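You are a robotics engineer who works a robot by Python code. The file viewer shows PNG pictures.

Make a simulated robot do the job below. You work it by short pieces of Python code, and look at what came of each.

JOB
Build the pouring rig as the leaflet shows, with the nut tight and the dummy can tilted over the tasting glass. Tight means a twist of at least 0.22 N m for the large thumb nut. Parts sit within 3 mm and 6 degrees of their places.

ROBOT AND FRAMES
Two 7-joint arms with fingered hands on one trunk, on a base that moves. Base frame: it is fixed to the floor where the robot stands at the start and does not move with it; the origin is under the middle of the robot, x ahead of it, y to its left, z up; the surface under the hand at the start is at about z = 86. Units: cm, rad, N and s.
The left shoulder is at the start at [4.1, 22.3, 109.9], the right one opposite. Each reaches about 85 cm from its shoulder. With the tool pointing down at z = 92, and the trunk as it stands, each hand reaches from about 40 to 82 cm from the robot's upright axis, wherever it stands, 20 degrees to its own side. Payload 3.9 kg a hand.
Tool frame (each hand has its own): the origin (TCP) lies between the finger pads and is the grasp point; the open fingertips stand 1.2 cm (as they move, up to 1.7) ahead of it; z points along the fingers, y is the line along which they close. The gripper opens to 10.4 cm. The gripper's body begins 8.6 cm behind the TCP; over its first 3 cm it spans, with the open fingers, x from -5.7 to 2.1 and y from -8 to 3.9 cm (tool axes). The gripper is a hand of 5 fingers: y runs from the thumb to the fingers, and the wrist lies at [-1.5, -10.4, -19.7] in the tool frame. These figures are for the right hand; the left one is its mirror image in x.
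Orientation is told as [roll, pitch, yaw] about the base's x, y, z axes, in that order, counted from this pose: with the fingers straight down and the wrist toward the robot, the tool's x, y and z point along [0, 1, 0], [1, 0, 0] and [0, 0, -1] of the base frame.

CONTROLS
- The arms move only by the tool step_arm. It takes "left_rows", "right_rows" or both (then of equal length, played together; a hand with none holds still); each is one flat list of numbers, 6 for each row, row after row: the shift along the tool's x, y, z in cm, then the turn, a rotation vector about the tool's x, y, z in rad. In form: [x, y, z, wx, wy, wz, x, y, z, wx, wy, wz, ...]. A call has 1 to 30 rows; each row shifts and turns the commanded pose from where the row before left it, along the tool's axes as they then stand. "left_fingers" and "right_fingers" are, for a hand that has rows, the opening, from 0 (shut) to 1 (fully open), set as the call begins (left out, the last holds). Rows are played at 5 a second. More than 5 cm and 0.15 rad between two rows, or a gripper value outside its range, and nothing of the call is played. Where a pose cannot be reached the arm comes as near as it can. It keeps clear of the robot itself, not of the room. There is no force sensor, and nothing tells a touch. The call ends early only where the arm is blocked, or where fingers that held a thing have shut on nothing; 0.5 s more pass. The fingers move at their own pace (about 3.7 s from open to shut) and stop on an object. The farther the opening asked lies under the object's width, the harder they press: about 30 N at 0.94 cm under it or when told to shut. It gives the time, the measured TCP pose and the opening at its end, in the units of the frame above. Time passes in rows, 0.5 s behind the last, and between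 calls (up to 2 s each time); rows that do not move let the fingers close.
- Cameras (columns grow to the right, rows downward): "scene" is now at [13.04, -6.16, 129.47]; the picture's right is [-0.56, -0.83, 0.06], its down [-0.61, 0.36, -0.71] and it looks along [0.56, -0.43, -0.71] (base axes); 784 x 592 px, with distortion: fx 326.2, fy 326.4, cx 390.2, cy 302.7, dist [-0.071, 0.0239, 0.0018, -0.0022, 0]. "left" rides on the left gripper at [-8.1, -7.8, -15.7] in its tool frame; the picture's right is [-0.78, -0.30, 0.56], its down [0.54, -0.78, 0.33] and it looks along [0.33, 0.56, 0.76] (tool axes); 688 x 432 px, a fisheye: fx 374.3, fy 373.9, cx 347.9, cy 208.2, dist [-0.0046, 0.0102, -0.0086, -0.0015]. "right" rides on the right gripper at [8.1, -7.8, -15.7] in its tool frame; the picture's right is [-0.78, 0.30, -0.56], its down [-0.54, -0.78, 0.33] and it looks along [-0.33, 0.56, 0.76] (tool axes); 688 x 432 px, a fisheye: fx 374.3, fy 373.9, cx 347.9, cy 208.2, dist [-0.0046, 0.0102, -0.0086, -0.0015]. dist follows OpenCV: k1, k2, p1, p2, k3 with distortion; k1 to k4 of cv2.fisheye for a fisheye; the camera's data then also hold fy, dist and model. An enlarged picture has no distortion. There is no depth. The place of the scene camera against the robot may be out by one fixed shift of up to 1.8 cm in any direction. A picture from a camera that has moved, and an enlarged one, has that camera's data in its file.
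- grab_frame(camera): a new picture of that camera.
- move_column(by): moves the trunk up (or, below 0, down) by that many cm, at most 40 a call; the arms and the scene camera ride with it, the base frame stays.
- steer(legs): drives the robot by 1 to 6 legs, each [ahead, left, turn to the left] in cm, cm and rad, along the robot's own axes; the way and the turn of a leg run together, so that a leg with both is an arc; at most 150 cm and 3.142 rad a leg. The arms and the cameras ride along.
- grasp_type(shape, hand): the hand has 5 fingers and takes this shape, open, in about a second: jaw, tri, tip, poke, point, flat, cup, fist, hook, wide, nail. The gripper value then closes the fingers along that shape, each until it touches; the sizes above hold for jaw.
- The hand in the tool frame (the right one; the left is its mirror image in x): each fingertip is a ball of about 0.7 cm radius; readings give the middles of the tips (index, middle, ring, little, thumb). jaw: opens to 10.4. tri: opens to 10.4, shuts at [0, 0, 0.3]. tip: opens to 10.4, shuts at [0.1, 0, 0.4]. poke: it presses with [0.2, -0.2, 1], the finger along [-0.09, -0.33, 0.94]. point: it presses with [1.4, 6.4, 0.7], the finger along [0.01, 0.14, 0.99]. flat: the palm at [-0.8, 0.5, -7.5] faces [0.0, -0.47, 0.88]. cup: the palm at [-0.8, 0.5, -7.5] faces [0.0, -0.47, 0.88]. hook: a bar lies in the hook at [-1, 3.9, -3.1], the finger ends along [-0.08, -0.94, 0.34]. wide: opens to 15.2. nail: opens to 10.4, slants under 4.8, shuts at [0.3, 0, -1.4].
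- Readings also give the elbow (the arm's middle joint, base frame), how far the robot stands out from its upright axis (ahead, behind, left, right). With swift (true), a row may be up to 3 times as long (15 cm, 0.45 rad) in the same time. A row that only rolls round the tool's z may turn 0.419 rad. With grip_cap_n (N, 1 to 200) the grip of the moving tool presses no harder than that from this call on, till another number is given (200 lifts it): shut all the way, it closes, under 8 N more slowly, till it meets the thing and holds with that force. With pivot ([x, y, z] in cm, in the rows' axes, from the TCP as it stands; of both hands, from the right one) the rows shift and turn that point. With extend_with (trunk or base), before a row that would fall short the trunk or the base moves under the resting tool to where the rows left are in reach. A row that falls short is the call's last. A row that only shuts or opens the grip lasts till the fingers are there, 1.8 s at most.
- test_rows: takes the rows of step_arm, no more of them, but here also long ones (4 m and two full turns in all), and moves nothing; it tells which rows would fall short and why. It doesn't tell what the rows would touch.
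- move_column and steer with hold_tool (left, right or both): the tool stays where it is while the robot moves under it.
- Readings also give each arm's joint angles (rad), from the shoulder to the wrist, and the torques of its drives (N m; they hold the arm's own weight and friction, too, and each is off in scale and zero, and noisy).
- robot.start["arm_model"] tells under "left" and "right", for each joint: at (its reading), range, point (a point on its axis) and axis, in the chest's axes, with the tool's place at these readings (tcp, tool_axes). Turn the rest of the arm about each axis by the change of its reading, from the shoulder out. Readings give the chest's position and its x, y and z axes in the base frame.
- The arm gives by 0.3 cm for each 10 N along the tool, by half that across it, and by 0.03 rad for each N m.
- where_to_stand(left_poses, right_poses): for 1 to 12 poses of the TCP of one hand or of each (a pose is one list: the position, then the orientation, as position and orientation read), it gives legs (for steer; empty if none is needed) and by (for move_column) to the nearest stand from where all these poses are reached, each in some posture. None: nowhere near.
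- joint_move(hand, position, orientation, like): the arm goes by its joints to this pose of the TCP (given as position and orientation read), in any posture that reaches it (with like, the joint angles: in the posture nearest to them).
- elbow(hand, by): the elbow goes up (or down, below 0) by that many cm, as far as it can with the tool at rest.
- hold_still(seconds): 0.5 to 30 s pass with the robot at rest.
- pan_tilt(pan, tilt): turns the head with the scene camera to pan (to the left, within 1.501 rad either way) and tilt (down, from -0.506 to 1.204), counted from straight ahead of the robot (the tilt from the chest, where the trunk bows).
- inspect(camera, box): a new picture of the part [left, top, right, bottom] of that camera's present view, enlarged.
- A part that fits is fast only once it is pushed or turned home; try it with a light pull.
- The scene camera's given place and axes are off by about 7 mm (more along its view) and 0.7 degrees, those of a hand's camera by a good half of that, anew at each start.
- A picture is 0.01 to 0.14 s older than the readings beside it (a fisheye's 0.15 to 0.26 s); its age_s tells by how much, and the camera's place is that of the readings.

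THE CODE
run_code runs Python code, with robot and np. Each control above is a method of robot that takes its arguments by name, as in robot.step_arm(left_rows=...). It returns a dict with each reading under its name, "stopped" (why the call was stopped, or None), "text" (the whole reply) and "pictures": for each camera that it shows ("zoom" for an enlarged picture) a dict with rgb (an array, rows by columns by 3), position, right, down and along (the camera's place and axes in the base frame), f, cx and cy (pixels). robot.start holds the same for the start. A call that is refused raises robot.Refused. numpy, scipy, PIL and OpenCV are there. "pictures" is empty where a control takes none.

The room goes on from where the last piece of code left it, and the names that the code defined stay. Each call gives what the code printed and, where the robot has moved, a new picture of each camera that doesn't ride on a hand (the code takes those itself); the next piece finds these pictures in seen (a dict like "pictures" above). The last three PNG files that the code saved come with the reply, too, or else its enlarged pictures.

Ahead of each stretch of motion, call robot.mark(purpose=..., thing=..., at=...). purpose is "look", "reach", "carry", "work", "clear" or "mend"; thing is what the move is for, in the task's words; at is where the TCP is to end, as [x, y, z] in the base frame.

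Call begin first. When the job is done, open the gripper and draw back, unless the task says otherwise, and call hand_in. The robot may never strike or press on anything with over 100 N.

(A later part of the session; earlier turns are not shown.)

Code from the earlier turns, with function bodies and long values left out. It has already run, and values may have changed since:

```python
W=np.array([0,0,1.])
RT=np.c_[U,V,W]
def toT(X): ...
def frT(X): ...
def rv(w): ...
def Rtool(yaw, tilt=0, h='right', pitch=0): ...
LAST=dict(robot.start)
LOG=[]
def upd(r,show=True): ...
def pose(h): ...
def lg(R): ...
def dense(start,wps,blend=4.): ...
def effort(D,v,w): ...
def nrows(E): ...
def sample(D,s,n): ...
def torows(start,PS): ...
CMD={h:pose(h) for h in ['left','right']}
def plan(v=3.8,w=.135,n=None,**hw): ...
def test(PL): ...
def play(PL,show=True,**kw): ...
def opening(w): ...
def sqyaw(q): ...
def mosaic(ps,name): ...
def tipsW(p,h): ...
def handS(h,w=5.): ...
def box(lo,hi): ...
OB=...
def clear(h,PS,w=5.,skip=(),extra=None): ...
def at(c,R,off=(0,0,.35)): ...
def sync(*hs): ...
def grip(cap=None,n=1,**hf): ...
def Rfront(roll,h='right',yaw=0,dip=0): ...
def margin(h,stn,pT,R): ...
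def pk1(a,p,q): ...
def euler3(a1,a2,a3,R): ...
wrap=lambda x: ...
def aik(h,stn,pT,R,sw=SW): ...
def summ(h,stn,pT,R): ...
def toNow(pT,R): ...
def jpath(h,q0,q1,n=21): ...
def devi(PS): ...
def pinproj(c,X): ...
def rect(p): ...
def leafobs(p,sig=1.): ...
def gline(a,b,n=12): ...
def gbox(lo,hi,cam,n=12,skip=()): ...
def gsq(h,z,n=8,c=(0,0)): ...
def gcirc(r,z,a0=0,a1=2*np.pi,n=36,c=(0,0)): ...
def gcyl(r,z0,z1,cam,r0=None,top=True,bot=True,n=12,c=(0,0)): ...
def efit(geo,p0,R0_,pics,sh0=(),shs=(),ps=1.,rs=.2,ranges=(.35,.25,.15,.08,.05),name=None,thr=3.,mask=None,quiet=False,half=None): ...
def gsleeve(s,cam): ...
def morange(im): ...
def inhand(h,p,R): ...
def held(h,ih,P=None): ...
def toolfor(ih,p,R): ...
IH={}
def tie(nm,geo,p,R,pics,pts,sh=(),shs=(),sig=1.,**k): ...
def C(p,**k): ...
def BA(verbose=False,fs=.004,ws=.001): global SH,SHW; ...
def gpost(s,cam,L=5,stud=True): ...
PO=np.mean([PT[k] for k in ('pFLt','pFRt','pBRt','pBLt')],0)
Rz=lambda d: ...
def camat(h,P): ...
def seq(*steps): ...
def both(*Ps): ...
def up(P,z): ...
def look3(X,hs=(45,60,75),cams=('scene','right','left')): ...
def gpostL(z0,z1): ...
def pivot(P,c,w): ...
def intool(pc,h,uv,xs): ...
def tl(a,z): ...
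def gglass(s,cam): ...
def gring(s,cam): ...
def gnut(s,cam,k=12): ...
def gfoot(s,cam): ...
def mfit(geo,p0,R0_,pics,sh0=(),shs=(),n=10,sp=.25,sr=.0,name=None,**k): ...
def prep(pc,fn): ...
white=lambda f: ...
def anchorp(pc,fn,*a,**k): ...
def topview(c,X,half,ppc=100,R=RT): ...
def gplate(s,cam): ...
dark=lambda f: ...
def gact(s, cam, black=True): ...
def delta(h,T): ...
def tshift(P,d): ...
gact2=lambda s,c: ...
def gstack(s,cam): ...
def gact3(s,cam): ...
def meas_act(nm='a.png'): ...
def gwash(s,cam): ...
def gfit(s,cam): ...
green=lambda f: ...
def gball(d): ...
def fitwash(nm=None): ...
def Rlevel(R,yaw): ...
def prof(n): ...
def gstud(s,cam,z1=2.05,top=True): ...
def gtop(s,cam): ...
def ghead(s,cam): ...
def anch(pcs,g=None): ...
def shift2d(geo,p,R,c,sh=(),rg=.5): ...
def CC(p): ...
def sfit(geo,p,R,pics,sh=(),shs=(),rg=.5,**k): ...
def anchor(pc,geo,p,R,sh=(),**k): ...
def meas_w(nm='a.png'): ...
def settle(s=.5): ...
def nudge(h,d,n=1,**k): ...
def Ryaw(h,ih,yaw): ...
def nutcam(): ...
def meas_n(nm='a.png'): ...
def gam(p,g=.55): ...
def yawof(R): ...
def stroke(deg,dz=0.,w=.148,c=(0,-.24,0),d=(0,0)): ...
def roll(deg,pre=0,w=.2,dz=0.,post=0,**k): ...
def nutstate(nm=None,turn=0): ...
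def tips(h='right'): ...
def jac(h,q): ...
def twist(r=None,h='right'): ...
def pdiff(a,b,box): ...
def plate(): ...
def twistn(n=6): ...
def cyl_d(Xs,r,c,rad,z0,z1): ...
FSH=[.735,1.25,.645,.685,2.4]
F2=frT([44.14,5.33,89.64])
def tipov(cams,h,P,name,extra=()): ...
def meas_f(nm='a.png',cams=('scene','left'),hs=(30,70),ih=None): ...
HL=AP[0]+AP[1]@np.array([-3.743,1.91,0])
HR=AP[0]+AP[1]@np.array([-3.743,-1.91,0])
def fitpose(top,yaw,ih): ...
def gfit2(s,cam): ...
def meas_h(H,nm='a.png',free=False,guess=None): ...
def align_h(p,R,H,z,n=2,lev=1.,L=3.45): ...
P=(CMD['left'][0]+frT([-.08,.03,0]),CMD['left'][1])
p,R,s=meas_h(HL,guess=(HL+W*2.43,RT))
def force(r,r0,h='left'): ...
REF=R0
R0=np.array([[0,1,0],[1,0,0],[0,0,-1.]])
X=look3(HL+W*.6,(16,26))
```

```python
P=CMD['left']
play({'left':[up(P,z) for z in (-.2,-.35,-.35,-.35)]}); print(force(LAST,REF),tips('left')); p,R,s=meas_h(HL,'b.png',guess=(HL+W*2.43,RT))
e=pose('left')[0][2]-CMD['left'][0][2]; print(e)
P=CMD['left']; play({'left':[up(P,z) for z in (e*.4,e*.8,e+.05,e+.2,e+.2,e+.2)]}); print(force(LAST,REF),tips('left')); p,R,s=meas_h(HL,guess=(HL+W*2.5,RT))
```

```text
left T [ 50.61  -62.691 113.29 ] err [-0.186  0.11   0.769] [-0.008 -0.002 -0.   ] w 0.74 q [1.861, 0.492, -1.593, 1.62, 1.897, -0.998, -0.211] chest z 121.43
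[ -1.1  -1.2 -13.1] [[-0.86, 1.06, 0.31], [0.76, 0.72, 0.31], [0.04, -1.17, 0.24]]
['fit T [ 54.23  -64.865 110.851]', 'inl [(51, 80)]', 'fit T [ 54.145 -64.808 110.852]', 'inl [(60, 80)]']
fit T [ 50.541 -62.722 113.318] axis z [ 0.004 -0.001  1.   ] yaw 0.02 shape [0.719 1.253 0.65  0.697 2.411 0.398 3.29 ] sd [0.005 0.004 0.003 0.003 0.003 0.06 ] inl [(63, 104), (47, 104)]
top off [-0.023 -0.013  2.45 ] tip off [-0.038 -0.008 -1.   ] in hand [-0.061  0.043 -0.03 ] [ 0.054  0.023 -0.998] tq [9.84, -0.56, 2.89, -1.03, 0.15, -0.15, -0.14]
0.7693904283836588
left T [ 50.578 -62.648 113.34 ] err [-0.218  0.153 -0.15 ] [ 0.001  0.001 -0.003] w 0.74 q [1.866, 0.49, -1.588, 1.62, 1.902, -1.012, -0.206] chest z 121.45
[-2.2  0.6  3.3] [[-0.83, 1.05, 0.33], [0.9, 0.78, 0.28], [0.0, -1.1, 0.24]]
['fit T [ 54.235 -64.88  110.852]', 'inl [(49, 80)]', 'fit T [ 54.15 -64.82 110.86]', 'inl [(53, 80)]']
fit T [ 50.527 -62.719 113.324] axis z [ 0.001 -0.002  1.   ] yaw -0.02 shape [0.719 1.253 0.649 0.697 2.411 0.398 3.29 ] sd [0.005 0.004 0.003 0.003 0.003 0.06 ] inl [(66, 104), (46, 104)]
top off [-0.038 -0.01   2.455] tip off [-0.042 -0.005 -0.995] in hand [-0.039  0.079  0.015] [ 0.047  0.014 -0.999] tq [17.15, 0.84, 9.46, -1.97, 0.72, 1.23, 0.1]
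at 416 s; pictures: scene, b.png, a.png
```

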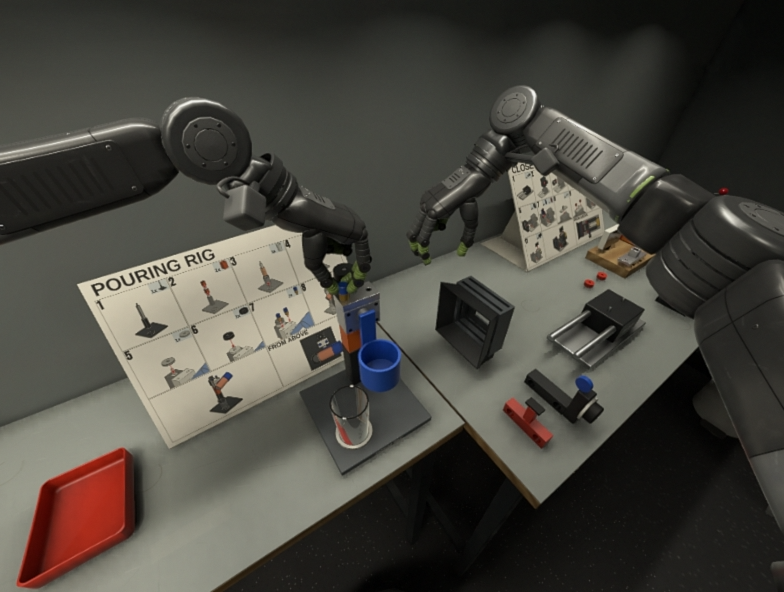

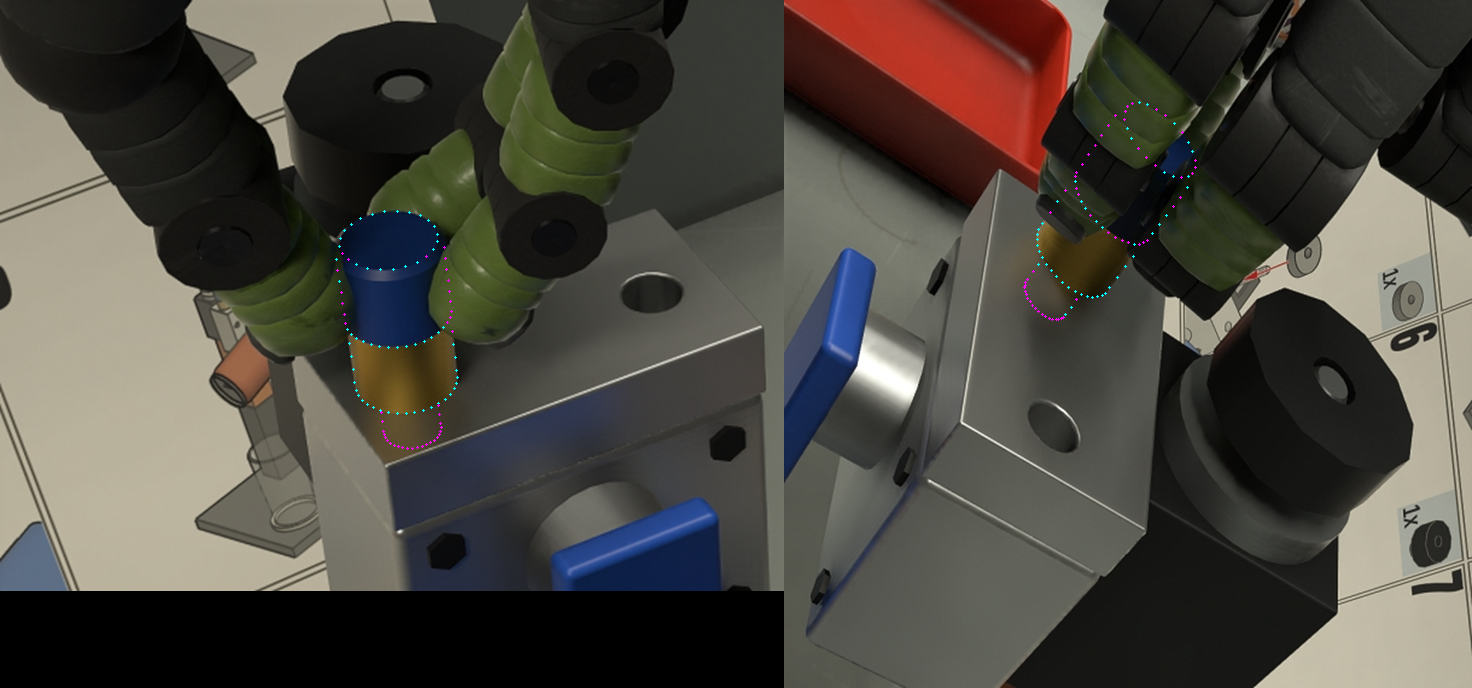

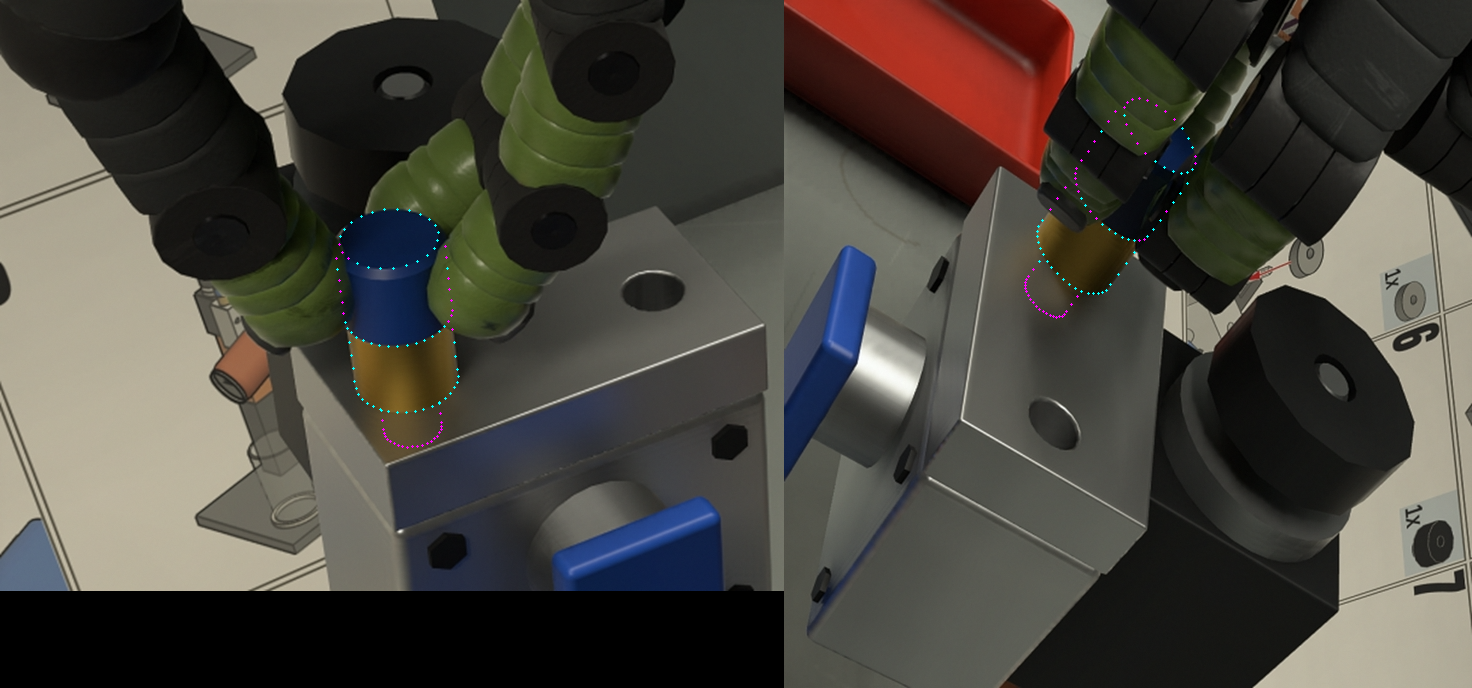

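```python
OB.pop('f2'); OB['nut']=(toT(PO)+[0,0,1.4],np.eye(3),np.array([1.5,1.5,.95])); OB['fl']=(toT(HL)+[0,0,1.2],np.eye(3),np.array([.65,.65,1.25]))
F1=F2+frT([.06,4.48,0]); G=(frT([44.14,9.92,89.69]),Rtool(-70)); P=CMD['left']
robot.mark(purpose='clear',thing='first fitting',at=up(P,2.5)[0].tolist())
PL=plan(left=[up(P,2.8)+(2,),(frT([51,-40,116]),Rtool(-92),10),(G[0]+frT([.5,-1,6]),Rtool(-72),3),up(G,1.4)]); PL['left']+=[PL['left'][-1]]*2
clear('left',PL['left'],2.6); r=test(PL); assert 'every row is in reach' in r['text']
print([toT(x[0]).round(1).tolist() for x in PL['left'][:5]])
play({'left':[up(P,-.15)]*4+PL['left'][:2]},left_fingers=opening(2.6),grip_cap_n=8)
robot.mark(purpose='reach',thing='second fitting',at=G[0].tolist())
play({'left':PL['left'][2:]})
p,R,s=meas_h(HL,'b.png',guess=(HL+W*2.45,RT))
upd(robot.pan_tilt(pan=.95,tilt=.85),False)
X=look3(F1,(30,70),('scene','left'))
p1,R1,_=sfit(gfit,F1,RT,X[1:],FSH,[.005]*5,ps=.3,rs=.01); ihm=inhand('left',p1,R1)[0]; ihc=ihm-[.12,.11,.21]; print(ihm,tips('left'))
ca=[anchor(pc,gfit,F1,RT,FSH) for pc in X]; Rl=pose('left')[1]; tipov(ca,'left',(F1-Rl@ihc,Rl),'a.png')
```

```text
left clear {'table': (4.35, 23, [-0.9, 2.0, 0.4]), 'post': (3.84, 0, [0.9, 2.0, 0.4]), 'stud': (2.45, 0, [0.9, 2.0, 0.4]), 'board': (2.76, 23, [-0.9, 2.0, 0.4]), 'head': (3.16, 0, [-0.9, 2.0, 0.4]), 'f1': (0.71, 23, [0.9, 2.0, 0.4]), 'nut': (1.61, 0, [0.9, 2.0, 0.4]), 'fl': (1.19, 0, [-0.0, -2.0, 0.2])}
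26 every row is in reach
left fingertips at the last pose, as now bent (base frame): [[44.4, -2.7, 90.7], [46.1, -2.2, 90.7], [47.6, -0.8, 97.5], [48.7, -0.6, 98.1], [45.0, -0.4, 90.7]]
[[50.8, -62.8, 115.2], [50.8, -60.0, 116.3], [50.9, -56.3, 116.2], [50.9, -52.7, 116.2], [50.9, -49.0, 116.1]]
left T [ 50.691 -60.066 116.26 ] err [-0.131 -0.089  0.006] [-0.003 -0.004 -0.003] w 2.62 q [1.922, 0.56, -1.571, 1.662, 1.95, -1.061, -0.202] chest z 121.58
left T [43.999  9.847 91.08 ] err [-0.141 -0.073 -0.01 ] [-0.004 -0.003 -0.001] w 2.62 q [1.95, 2.279, -1.909, 1.492, 1.993, -1.482, -1.583] chest z 121.37
['fit T [ 54.229 -64.88  110.838]', 'inl [(53, 80)]', 'fit T [ 54.156 -64.753 110.969]', 'inl [(56, 80)]']
fit T [ 50.551 -62.727 113.319] axis z [ 0.002 -0.001  1.   ] yaw -0.01 shape [0.721 1.253 0.65  0.696 2.412 0.398 3.29 ] sd [0.004 0.003 0.003 0.002 0.003 0.06 ] inl [(74, 104), (75, 104)]
top off [-0.013 -0.018  2.45 ] tip off [-0.019 -0.013 -1.   ] in hand [-18.553  70.572 -21.905] [ 0.002  0.007 -1.   ] tq [-4.43, -4.31, 7.8, 0.04, 0.86, 0.19, -0.03]
fit T [44.299  9.912 89.666] axis z [ 0.002 -0.002  1.   ] yaw 0.00 shape [0.733 1.247 0.643 0.689 2.401] sd [0.047 0.023 0.079 0.004 0.005 0.01 ] inl [(67, 80)]
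[0.272 0.041 1.394] [[-0.95, 1.99, 0.4], [0.91, 2.06, 0.41], [-0.04, -2.08, 0.28]]
fit T [44.159  9.855 89.583] axis z [0.    0.001 1.   ] yaw -0.00 shape [0.735 1.25  0.645 0.685 2.4  ] sd [0.018 0.031 0.033 0.002 0.002 0.002] inl [(56, 80)]
fit T [44.292  9.917 89.676] axis z [ 0.001 -0.001  1.   ] yaw 0.00 shape [0.735 1.25  0.645 0.685 2.4  ] sd [0.017 0.009 0.031 0.002 0.002 0.002] inl [(66, 80)]
at 425 s; pictures: scene, b.png, a.png
```

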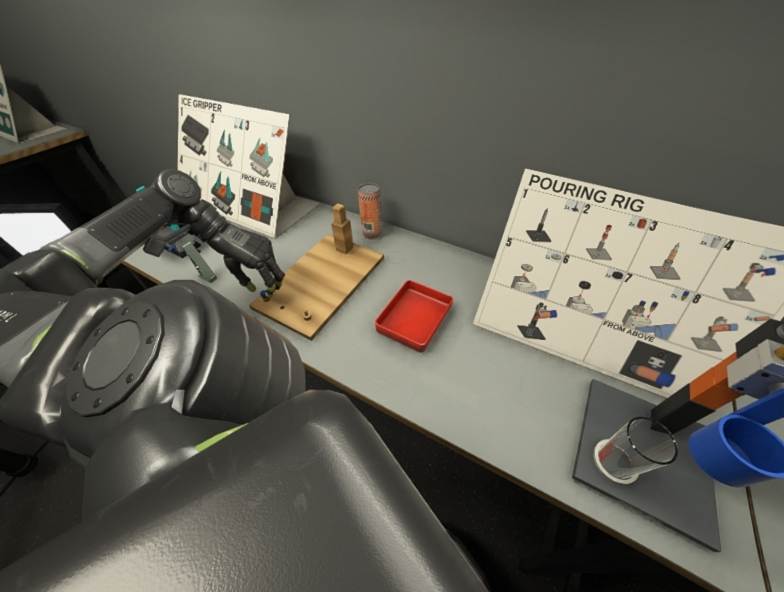

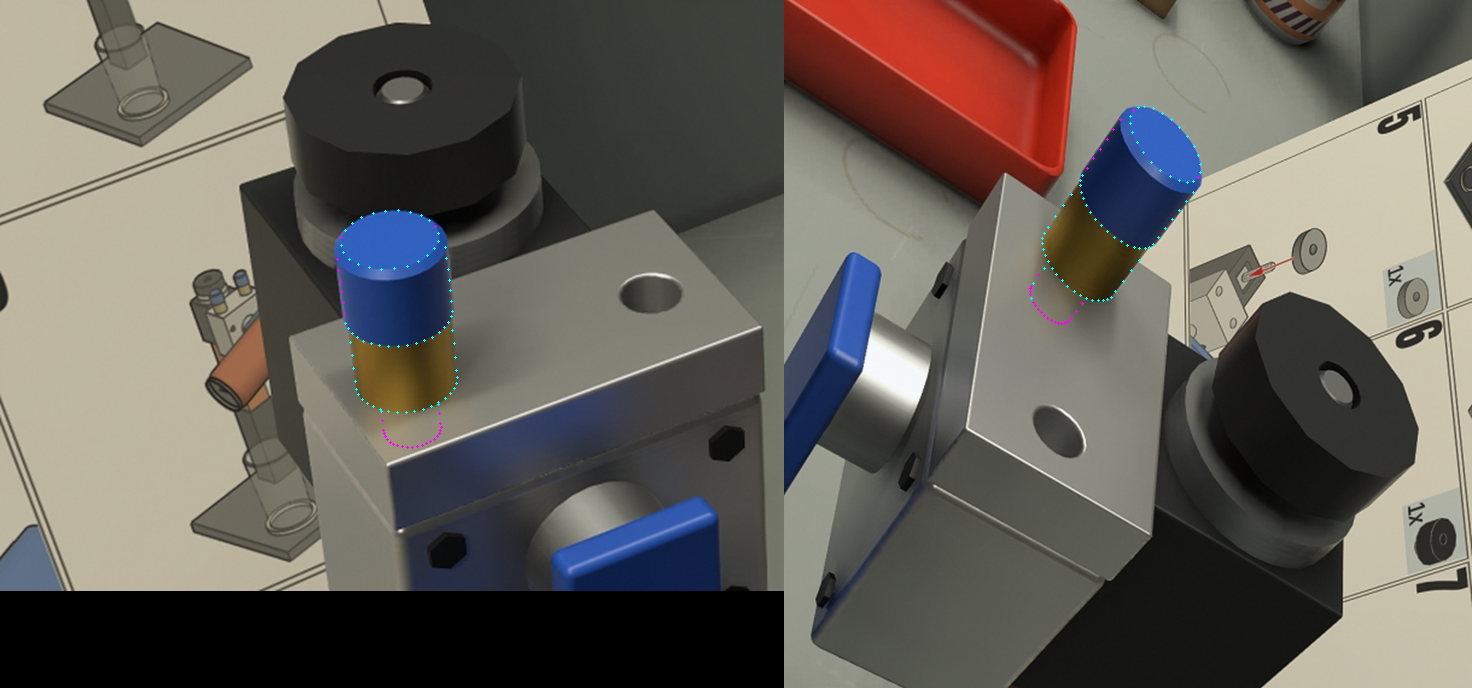

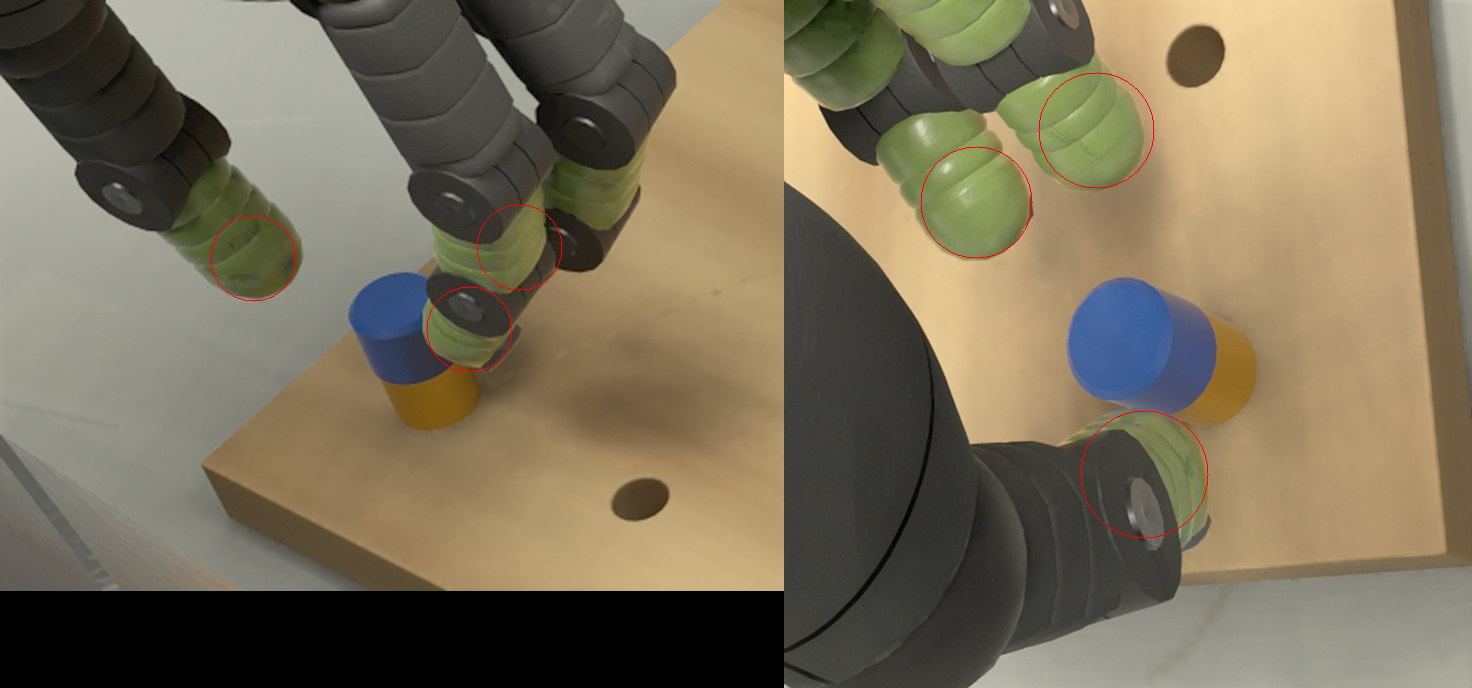

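```python
d=Rl@(ihm-np.array([.05,.14,-.02]))
nudge('left',toT(d),2); grip(8,1,left=0)
IH['left']=(np.array([.04,.18,0]),pose('left')[1].T@RT)
o,X=meas_f('b.png'); assert np.abs(o[0]-[.03,.18,0]).max()<.3 and .4<LAST['left_grip_width']<1.3
IH['left']=o
robot.mark(purpose='carry',thing='second fitting',at=(HR+W*2.4).tolist())
P=CMD['left']; play({'left':[up(P,z) for z in (.25,.6,1.1,1.7,2.3,2.7,2.7)]})
o,X=meas_f()
```

```text
left T [44.215 10.089 89.49 ] err [-0.104  0.007 -0.185] [-0.004 -0.003 -0.001] w 2.62 q [1.974, 2.269, -1.963, 1.456, 1.99, -1.457, -1.616] chest z 121.37
left w 0.46 T [44.23  10.072 89.51 ] tips [[-0.89, 0.82, 0.54], [0.89, 0.83, 0.39], [0.07, -1.32, 0.3]] dt 2.0
fit T [44.058  9.862 89.703] axis z [-0.021  0.008  1.   ] yaw 0.00 shape [0.73  1.248 0.645 0.692 2.401] sd [0.05  0.026 0.08  0.003 0.006 0.1  ] inl [(59, 80)]
in hand [-0.233  0.14  -0.192] axis [-0.016 -0.01  -1.   ] [[-0.89, 0.82, 0.54], [0.89, 0.83, 0.39], [0.07, -1.32, 0.3]] 0.46
left T [44.196 10.043 92.27 ] err [-0.123 -0.04  -0.105] [-0.004 -0.003 -0.001] w 0.45 q [1.932, 2.269, -1.876, 1.487, 2.005, -1.499, -1.573] chest z 121.37
fit T [44.148  9.93  92.555] axis z [-0.024  0.012  1.   ] yaw 0.00 shape [0.728 1.247 0.647 0.691 2.402] sd [0.05  0.026 0.08  0.004 0.006 0.1  ] inl [(55, 80)]
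in hand [-0.084  0.091 -0.285] axis [-0.017 -0.015 -1.   ] [[-0.89, 0.82, 0.54], [0.89, 0.83, 0.39], [0.07, -1.32, 0.3]] 0.45
at 430 s; pictures: scene, b.png, a.png
```

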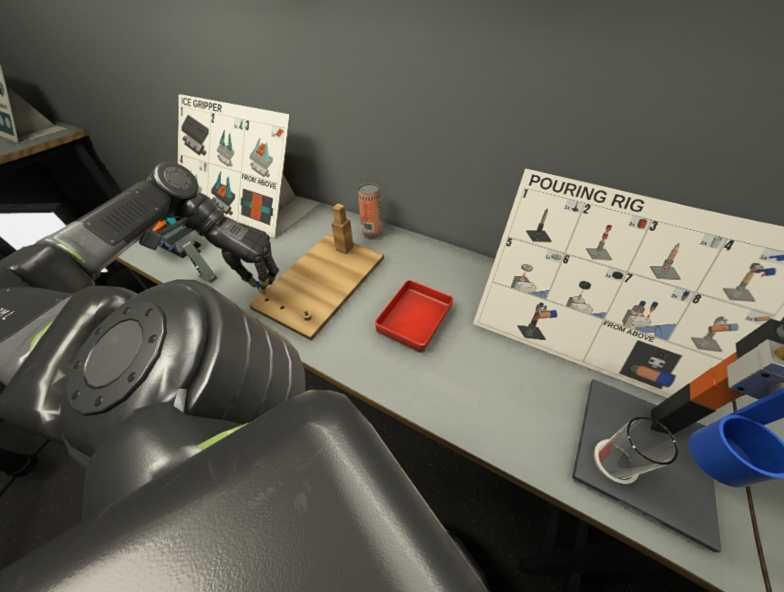

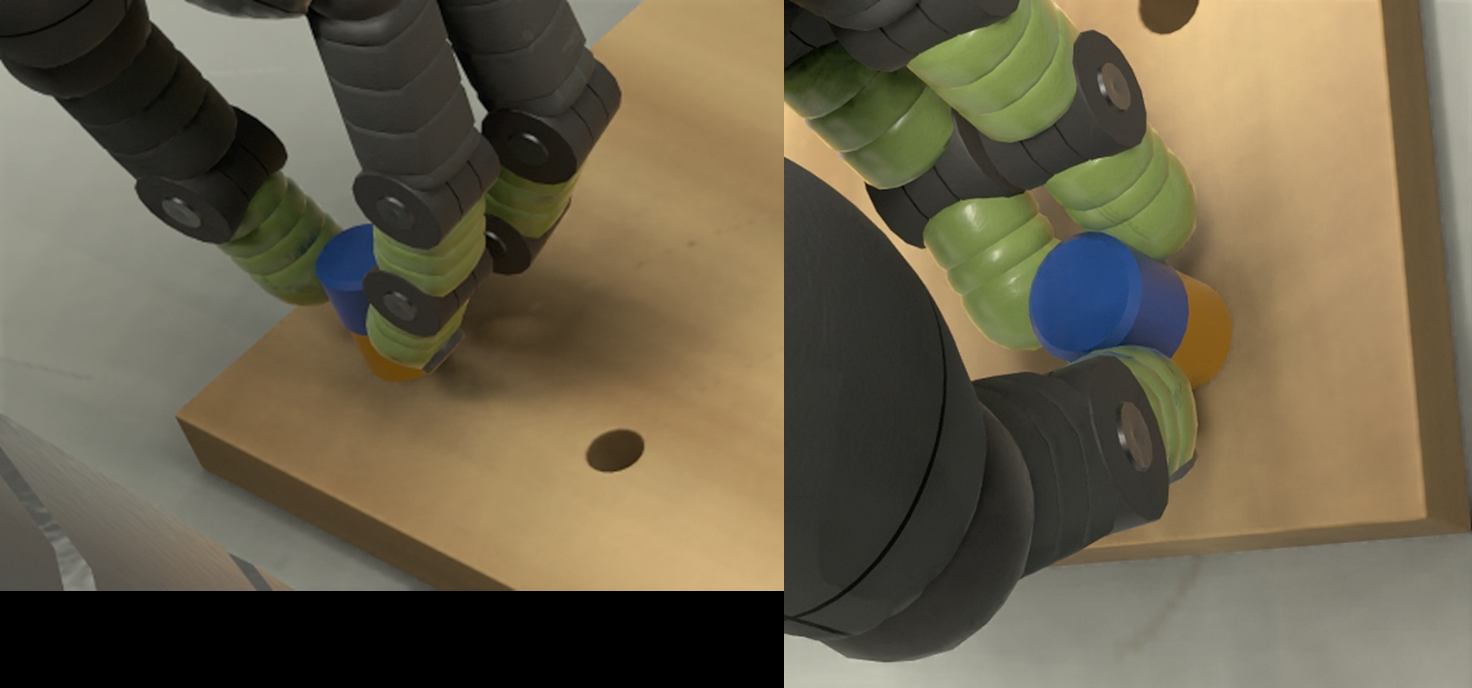

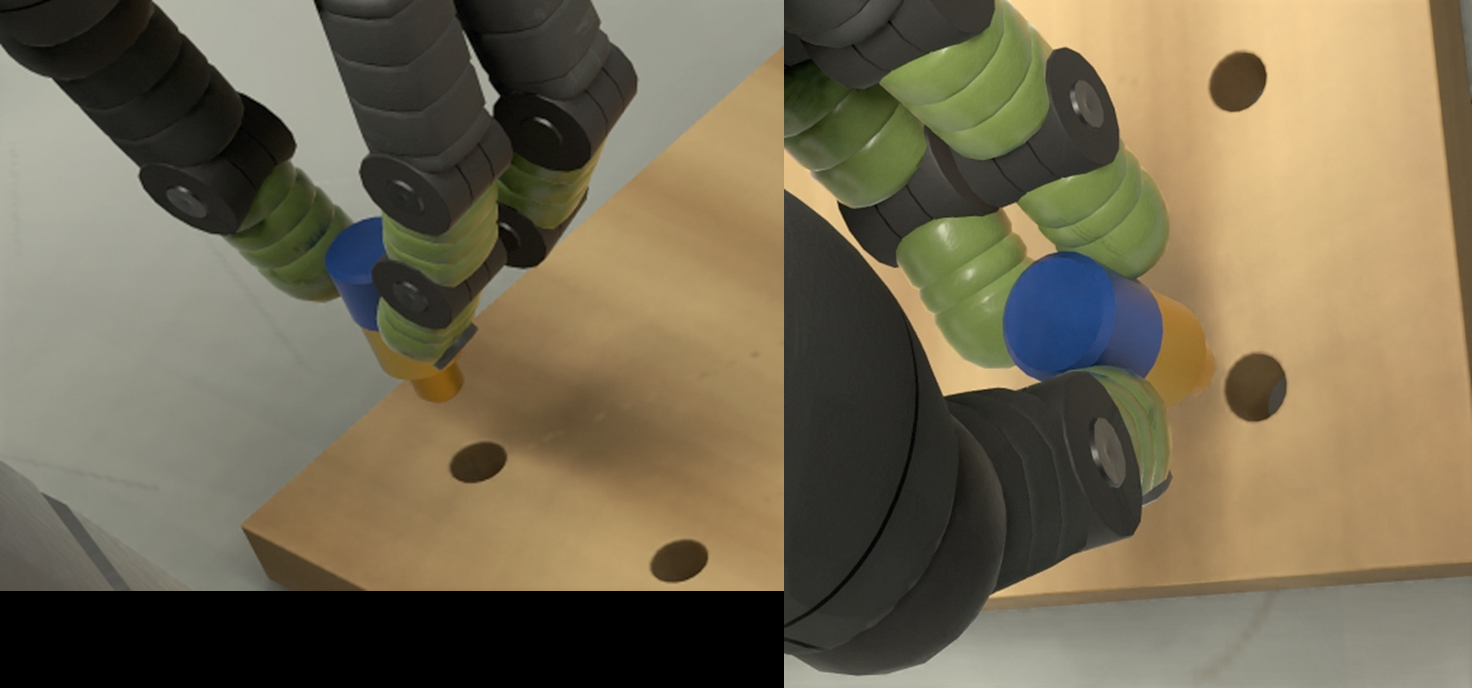

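```python
IH['left']=(o[0]-np.array([0,.08,0]),o[1]); OB.pop('f1')
T2=fitpose(HR+W*4.3+frT([.2,-.22,0]),-70,IH['left']); P=CMD['left']
PL=plan(left=[(P[0]+frT([1,-2,5]),Rtool(-72),4),(frT([50.5,-40,117]),Rtool(-80),10),(frT([50.4,-60,118.6]),Rtool(-72),4),(T2[0]+frT([0,0,3.3]),T2[1],1.5),T2]); PL['left']+=[T2]*2
ex=np.array([[0,0,z,.75] for z in (0,1,2,2.5)])
print([toT(x[0]).round(1).tolist() for x in PL['left'][-8:]])
clear('left',PL['left'],1.,extra=ex); r=test(PL); assert 'every row is in reach' in r['text']
```

```text
[[50.4, -54.2, 118.1], [50.4, -57.9, 118.4], [50.5, -61.5, 118.5], [50.6, -65.2, 118.3], [50.6, -66.7, 116.3], [50.6, -66.7, 114.9], [50.6, -66.7, 114.9], [50.6, -66.7, 114.9]]
left clear {'post': (2.46, 24, [0.0, 0.0, 2.5]), 'stud': (2.66, 26, [0.9, 1.2, 0.4]), 'board': (3.41, 0, [0.0, 0.0, 2.5]), 'head': (0.73, 24, [0.0, 0.0, 2.5]), 'nut': (1.32, 24, [0.9, 1.2, 0.4]), 'fl': (1.78, 24, [-0.0, -1.2, 0.2])}
27 every row is in reach
left fingertips at the last pose, as now bent (base frame): [[31.0, -78.2, 114.4], [32.7, -77.9, 114.5], [34.3, -76.6, 121.4], [35.5, -76.4, 121.9], [31.8, -75.9, 114.6]]
at 430 s; pictures: scene
```

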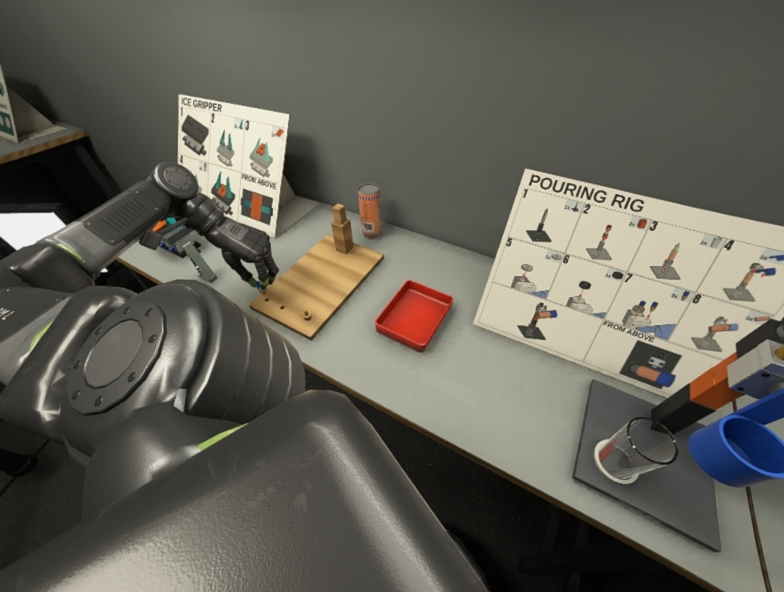

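```python
L_=PL['left'][:-4]; L_+=[up(T2,2.0),up(T2,.9),up(T2,.25),T2,T2,T2]
upd(robot.pan_tilt(pan=-.15,tilt=.7),False)
play({'left':L_}); REF=dict(LAST)
p,R,s=meas_h(HR)
```

```text
left T [ 50.208 -66.578 114.94 ] err [-0.392  0.122  0.058] [ 0.001 -0.003 -0.003] w 0.67 q [1.92, 0.353, -1.587, 1.602, 1.59, -1.096, 0.536] chest z 121.44
['fit T [ 54.212 -64.87  110.866]', 'inl [(54, 80)]', 'fit T [ 54.074 -64.807 110.824]', 'inl [(58, 80)]']
fit T [ 50.21  -66.64  115.031] axis z [ 0.007 -0.014  1.   ] yaw -0.11 shape [0.719 1.254 0.65  0.696 2.41  0.398 3.29 ] sd [0.005 0.005 0.003 0.002 0.002 0.06 ] inl [(75, 104), (40, 104)]
top off [-0.121 -0.118  4.163] tip off [-0.145 -0.069  0.713] in hand [-0.02   0.057 -0.092] [-0.012  0.    -1.   ] tq [15.91, 2.03, 7.98, -3.07, -0.16, 0.79, -0.14]
at 438 s; pictures: scene, a.png
```

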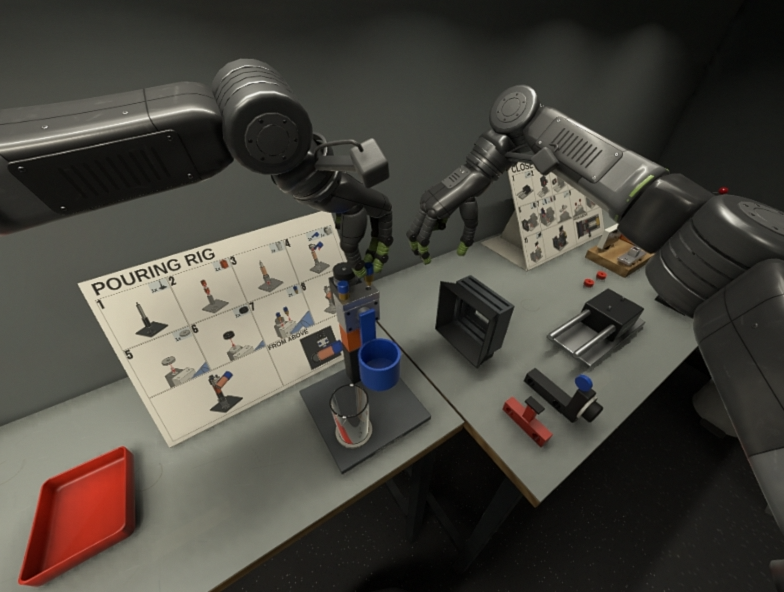

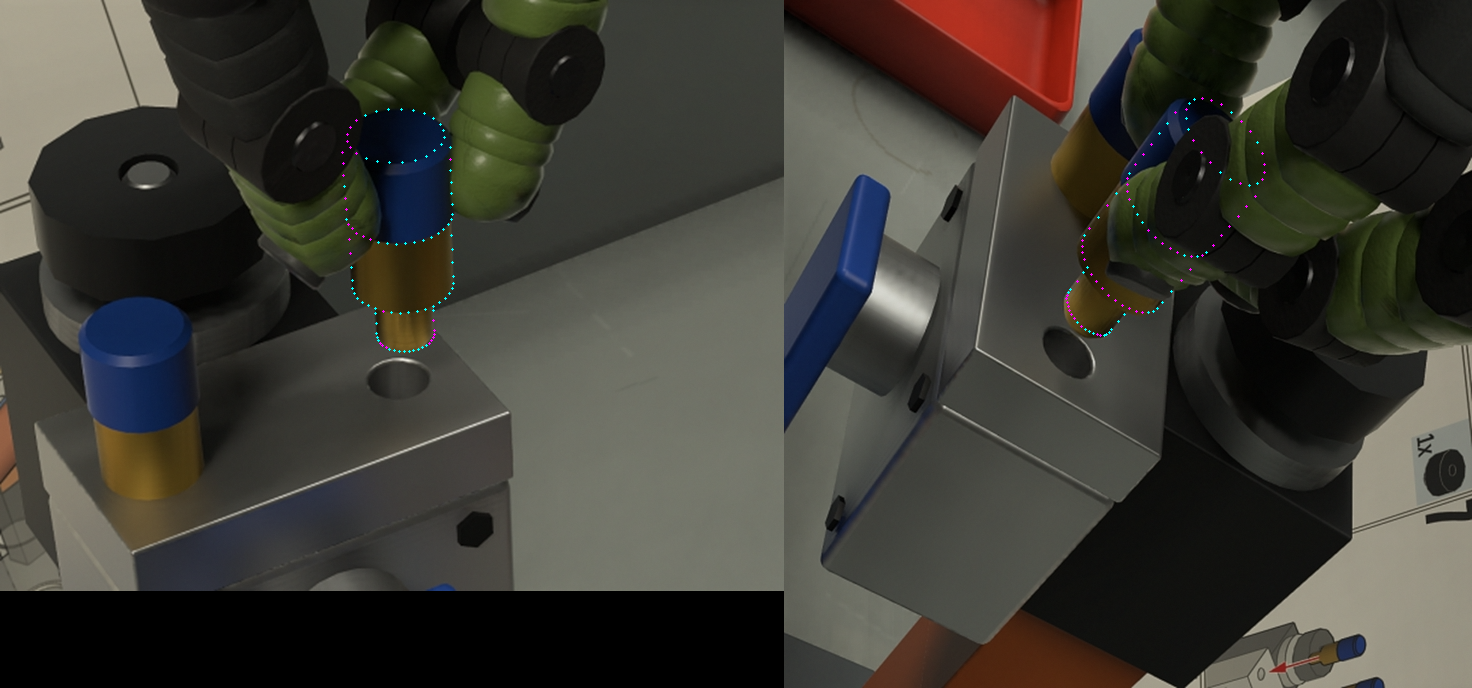

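```python
align_h(p,R,HR+frT([-.03,-.01,0]),.08,n=2,lev=1); p,R,s=meas_h(HR); print(force(LAST,REF))
```

```text
left T [ 50.516 -66.57  114.22 ] err [-0.176  0.023 -0.028] [-0.     0.    -0.004] w 0.55 q [1.904, 0.37, -1.592, 1.627, 1.564, -1.07, 0.55] chest z 121.44
['fit T [ 54.189 -64.879 110.883]', 'inl [(44, 80)]', 'fit T [ 54.074 -64.816 110.815]', 'inl [(47, 80)]']
fit T [ 50.296 -66.5   114.345] axis z [0.035 0.005 0.999] yaw -0.11 shape [0.72  1.254 0.651 0.695 2.41  0.399 3.291] sd [0.004 0.005 0.003 0.003 0.002 0.06 ] inl [(78, 104), (65, 104)]
top off [-0.035  0.022  3.477] tip off [-0.155  0.004  0.029] in hand [-0.185 -0.14  -0.122] [ 0.018  0.008 -1.   ] tq [15.56, 1.78, 7.94, -3.14, -0.21, 0.83, -0.1]
[ 0.2 -0.6 -0.5]
at 439 s; pictures: scene, a.png
```

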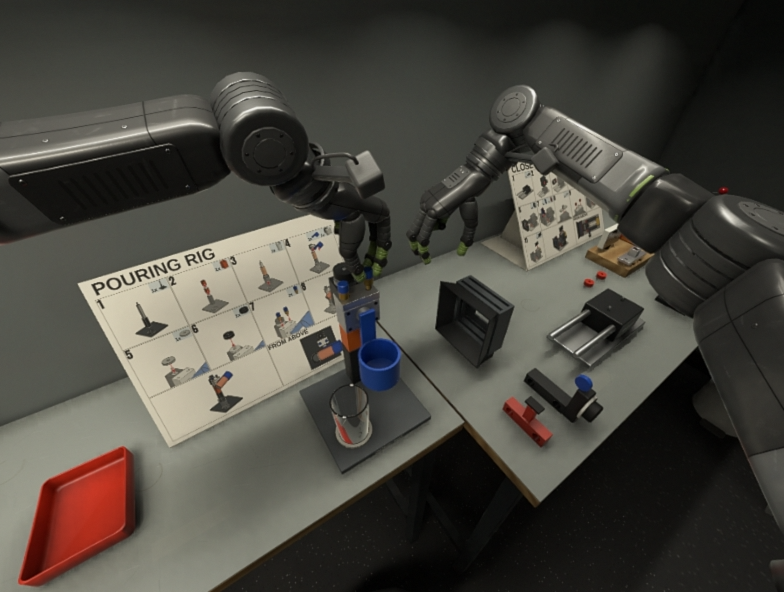

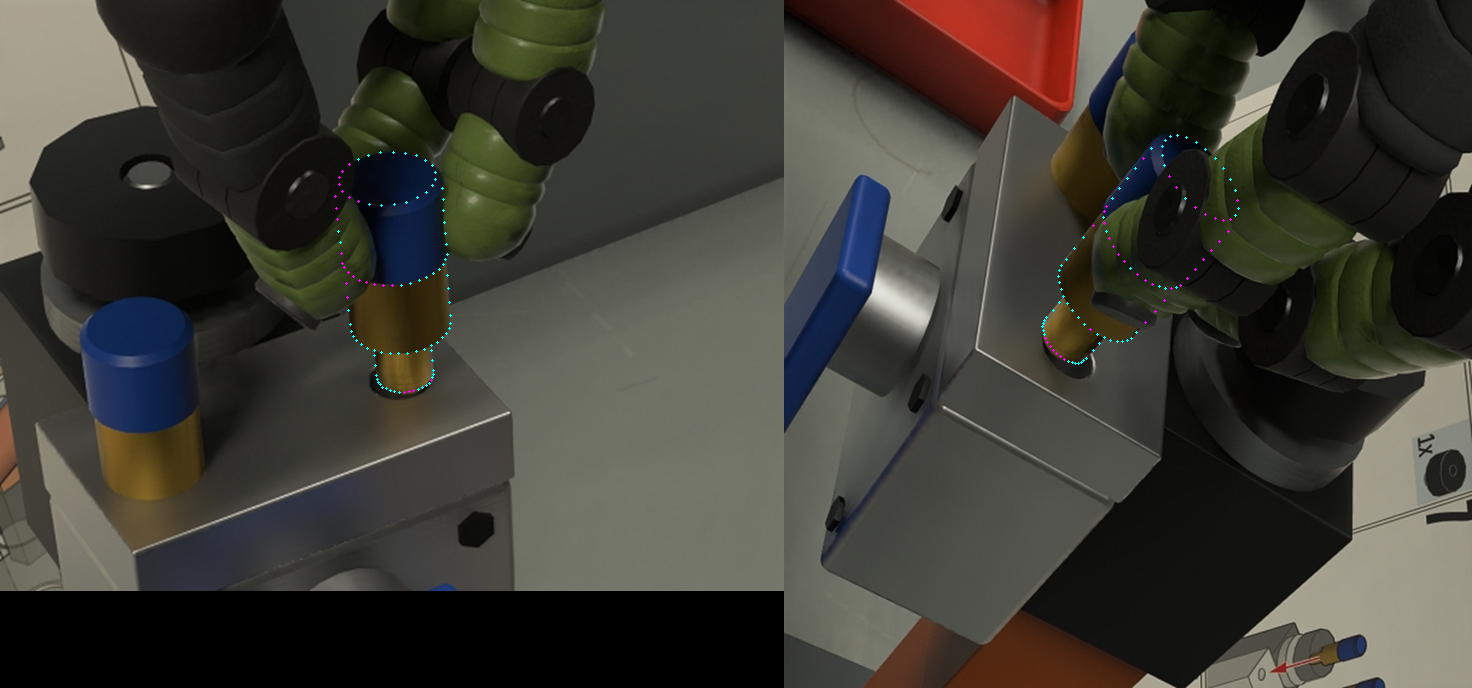

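```python
align_h(p,R,HR+frT([-.03,-.0,0]),.02,n=1,lev=1); p,R,s=meas_h(HR); print(force(LAST,REF))
```

```text
left T [ 50.32  -66.694 114.24 ] err [-0.381 -0.079 -0.009] [ 0.003 -0.    -0.003] w 0.59 q [1.916, 0.36, -1.602, 1.637, 1.532, -1.075, 0.567] chest z 121.44
['fit T [ 54.208 -64.872 110.87 ]', 'inl [(47, 80)]', 'fit T [ 54.101 -64.845 110.807]', 'inl [(48, 80)]']
fit T [ 50.185 -66.607 114.417] axis z [-0.032  0.003  0.999] yaw -0.50 shape [0.719 1.254 0.65  0.695 2.41  0.397 3.289] sd [0.005 0.005 0.003 0.002 0.002 0.059] inl [(80, 104), (33, 104)]
top off [-0.146 -0.085  3.548] tip off [-0.034 -0.094  0.1  ] in hand [-0.094 -0.126 -0.179] [-0.01  -0.008 -1.   ] tq [15.55, 1.35, 7.87, -3.61, -0.36, 0.9, -0.1]
[ 0.9 -1.5 -0.9]
at 440 s; pictures: scene, a.png
```

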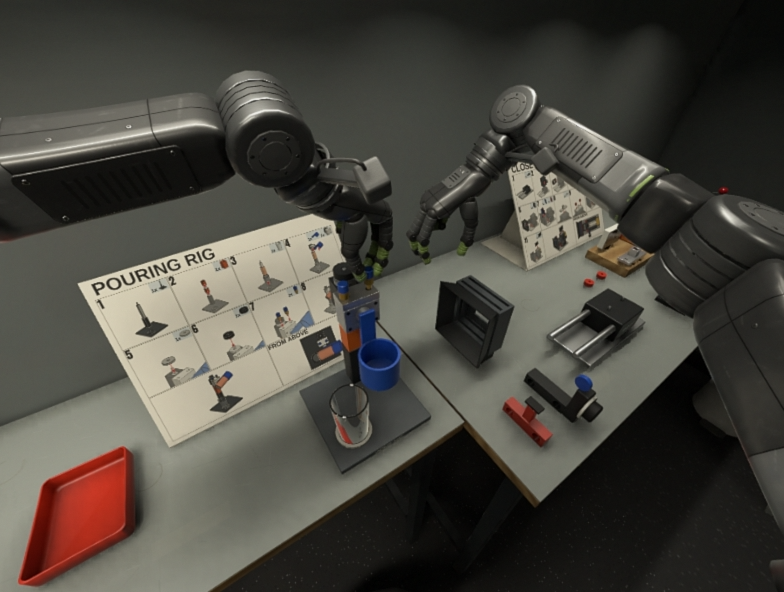

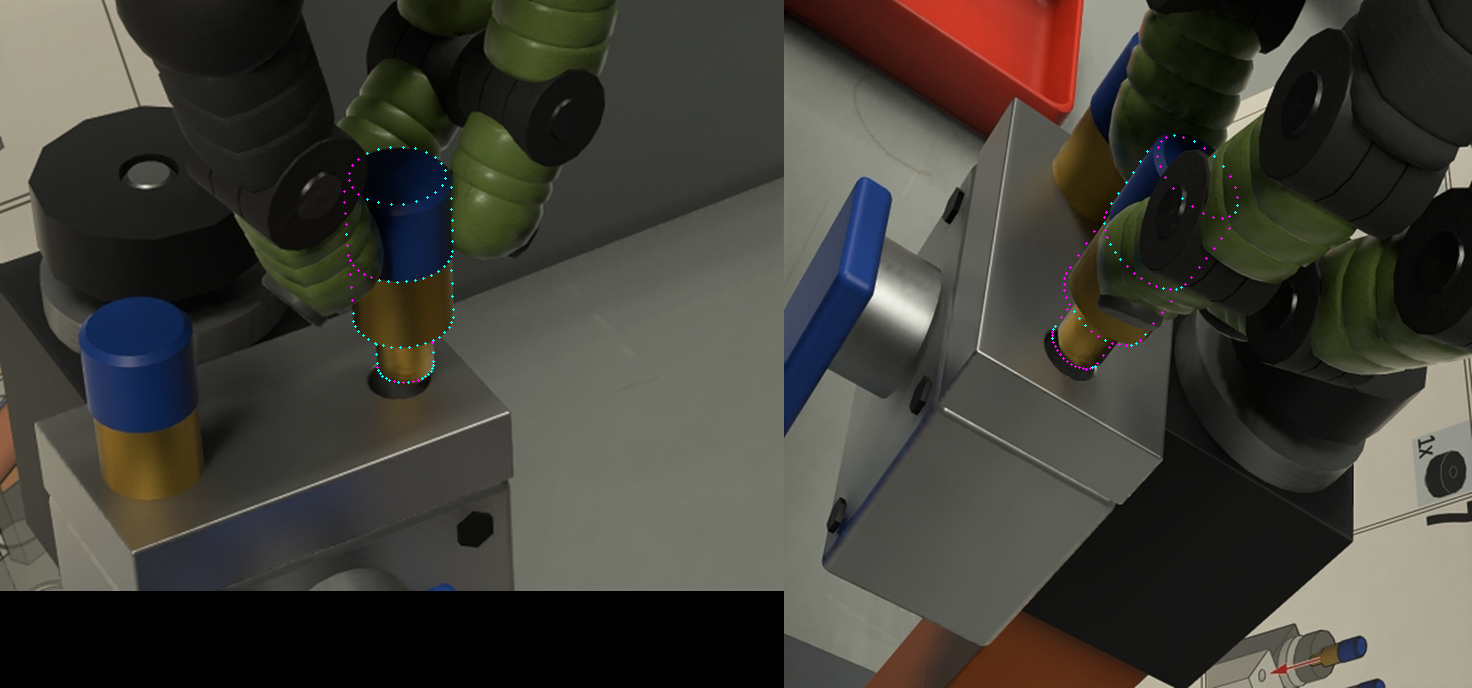

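```python
IH['left']=inhand('left',p,R)
tip=p-3.45*R[:,2]; Q=rv(.7*np.cross(R[:,2],W)); a,A=pose('left'); T=delta('left',(tip+frT([0,.075,0])+Q@(a-tip),Q@A))
play({'left':[up(T,z) for z in (0,-.12,-.35,-.65,-.65,-.65)]}); p,R,s=meas_h(HR); print(force(LAST,REF),tips('left'))
```

```text
left T [ 50.349 -66.604 113.75 ] err [-0.427 -0.058  0.153] [-0.001 -0.005 -0.003] w 0.59 q [1.901, 0.367, -1.6, 1.637, 1.538, -1.068, 0.562] chest z 121.44
['fit T [ 54.219 -64.874 110.864]', 'inl [(40, 80)]', 'fit T [ 54.077 -64.842 110.819]', 'inl [(52, 80)]']
fit T [ 50.289 -66.511 113.781] axis z [-0.024  0.003  1.   ] yaw -0.58 shape [0.72  1.254 0.65  0.694 2.411 0.399 3.29 ] sd [0.005 0.005 0.004 0.003 0.003 0.06 ] inl [(58, 104), (32, 104)]
top off [-0.042  0.01   2.912] tip off [ 0.042 -0.001 -0.537] in hand [-0.025 -0.107 -0.031] [-0.02 -0.01 -1.  ] tq [15.88, 2.12, 7.63, -3.0, -0.3, 0.89, -0.08]
[ 0.5 -1.1 -0.7] [[-0.88, 1.0, 0.41], [0.82, 0.79, 0.4], [-0.04, -1.33, 0.37]]
at 441 s; pictures: scene, a.png
```

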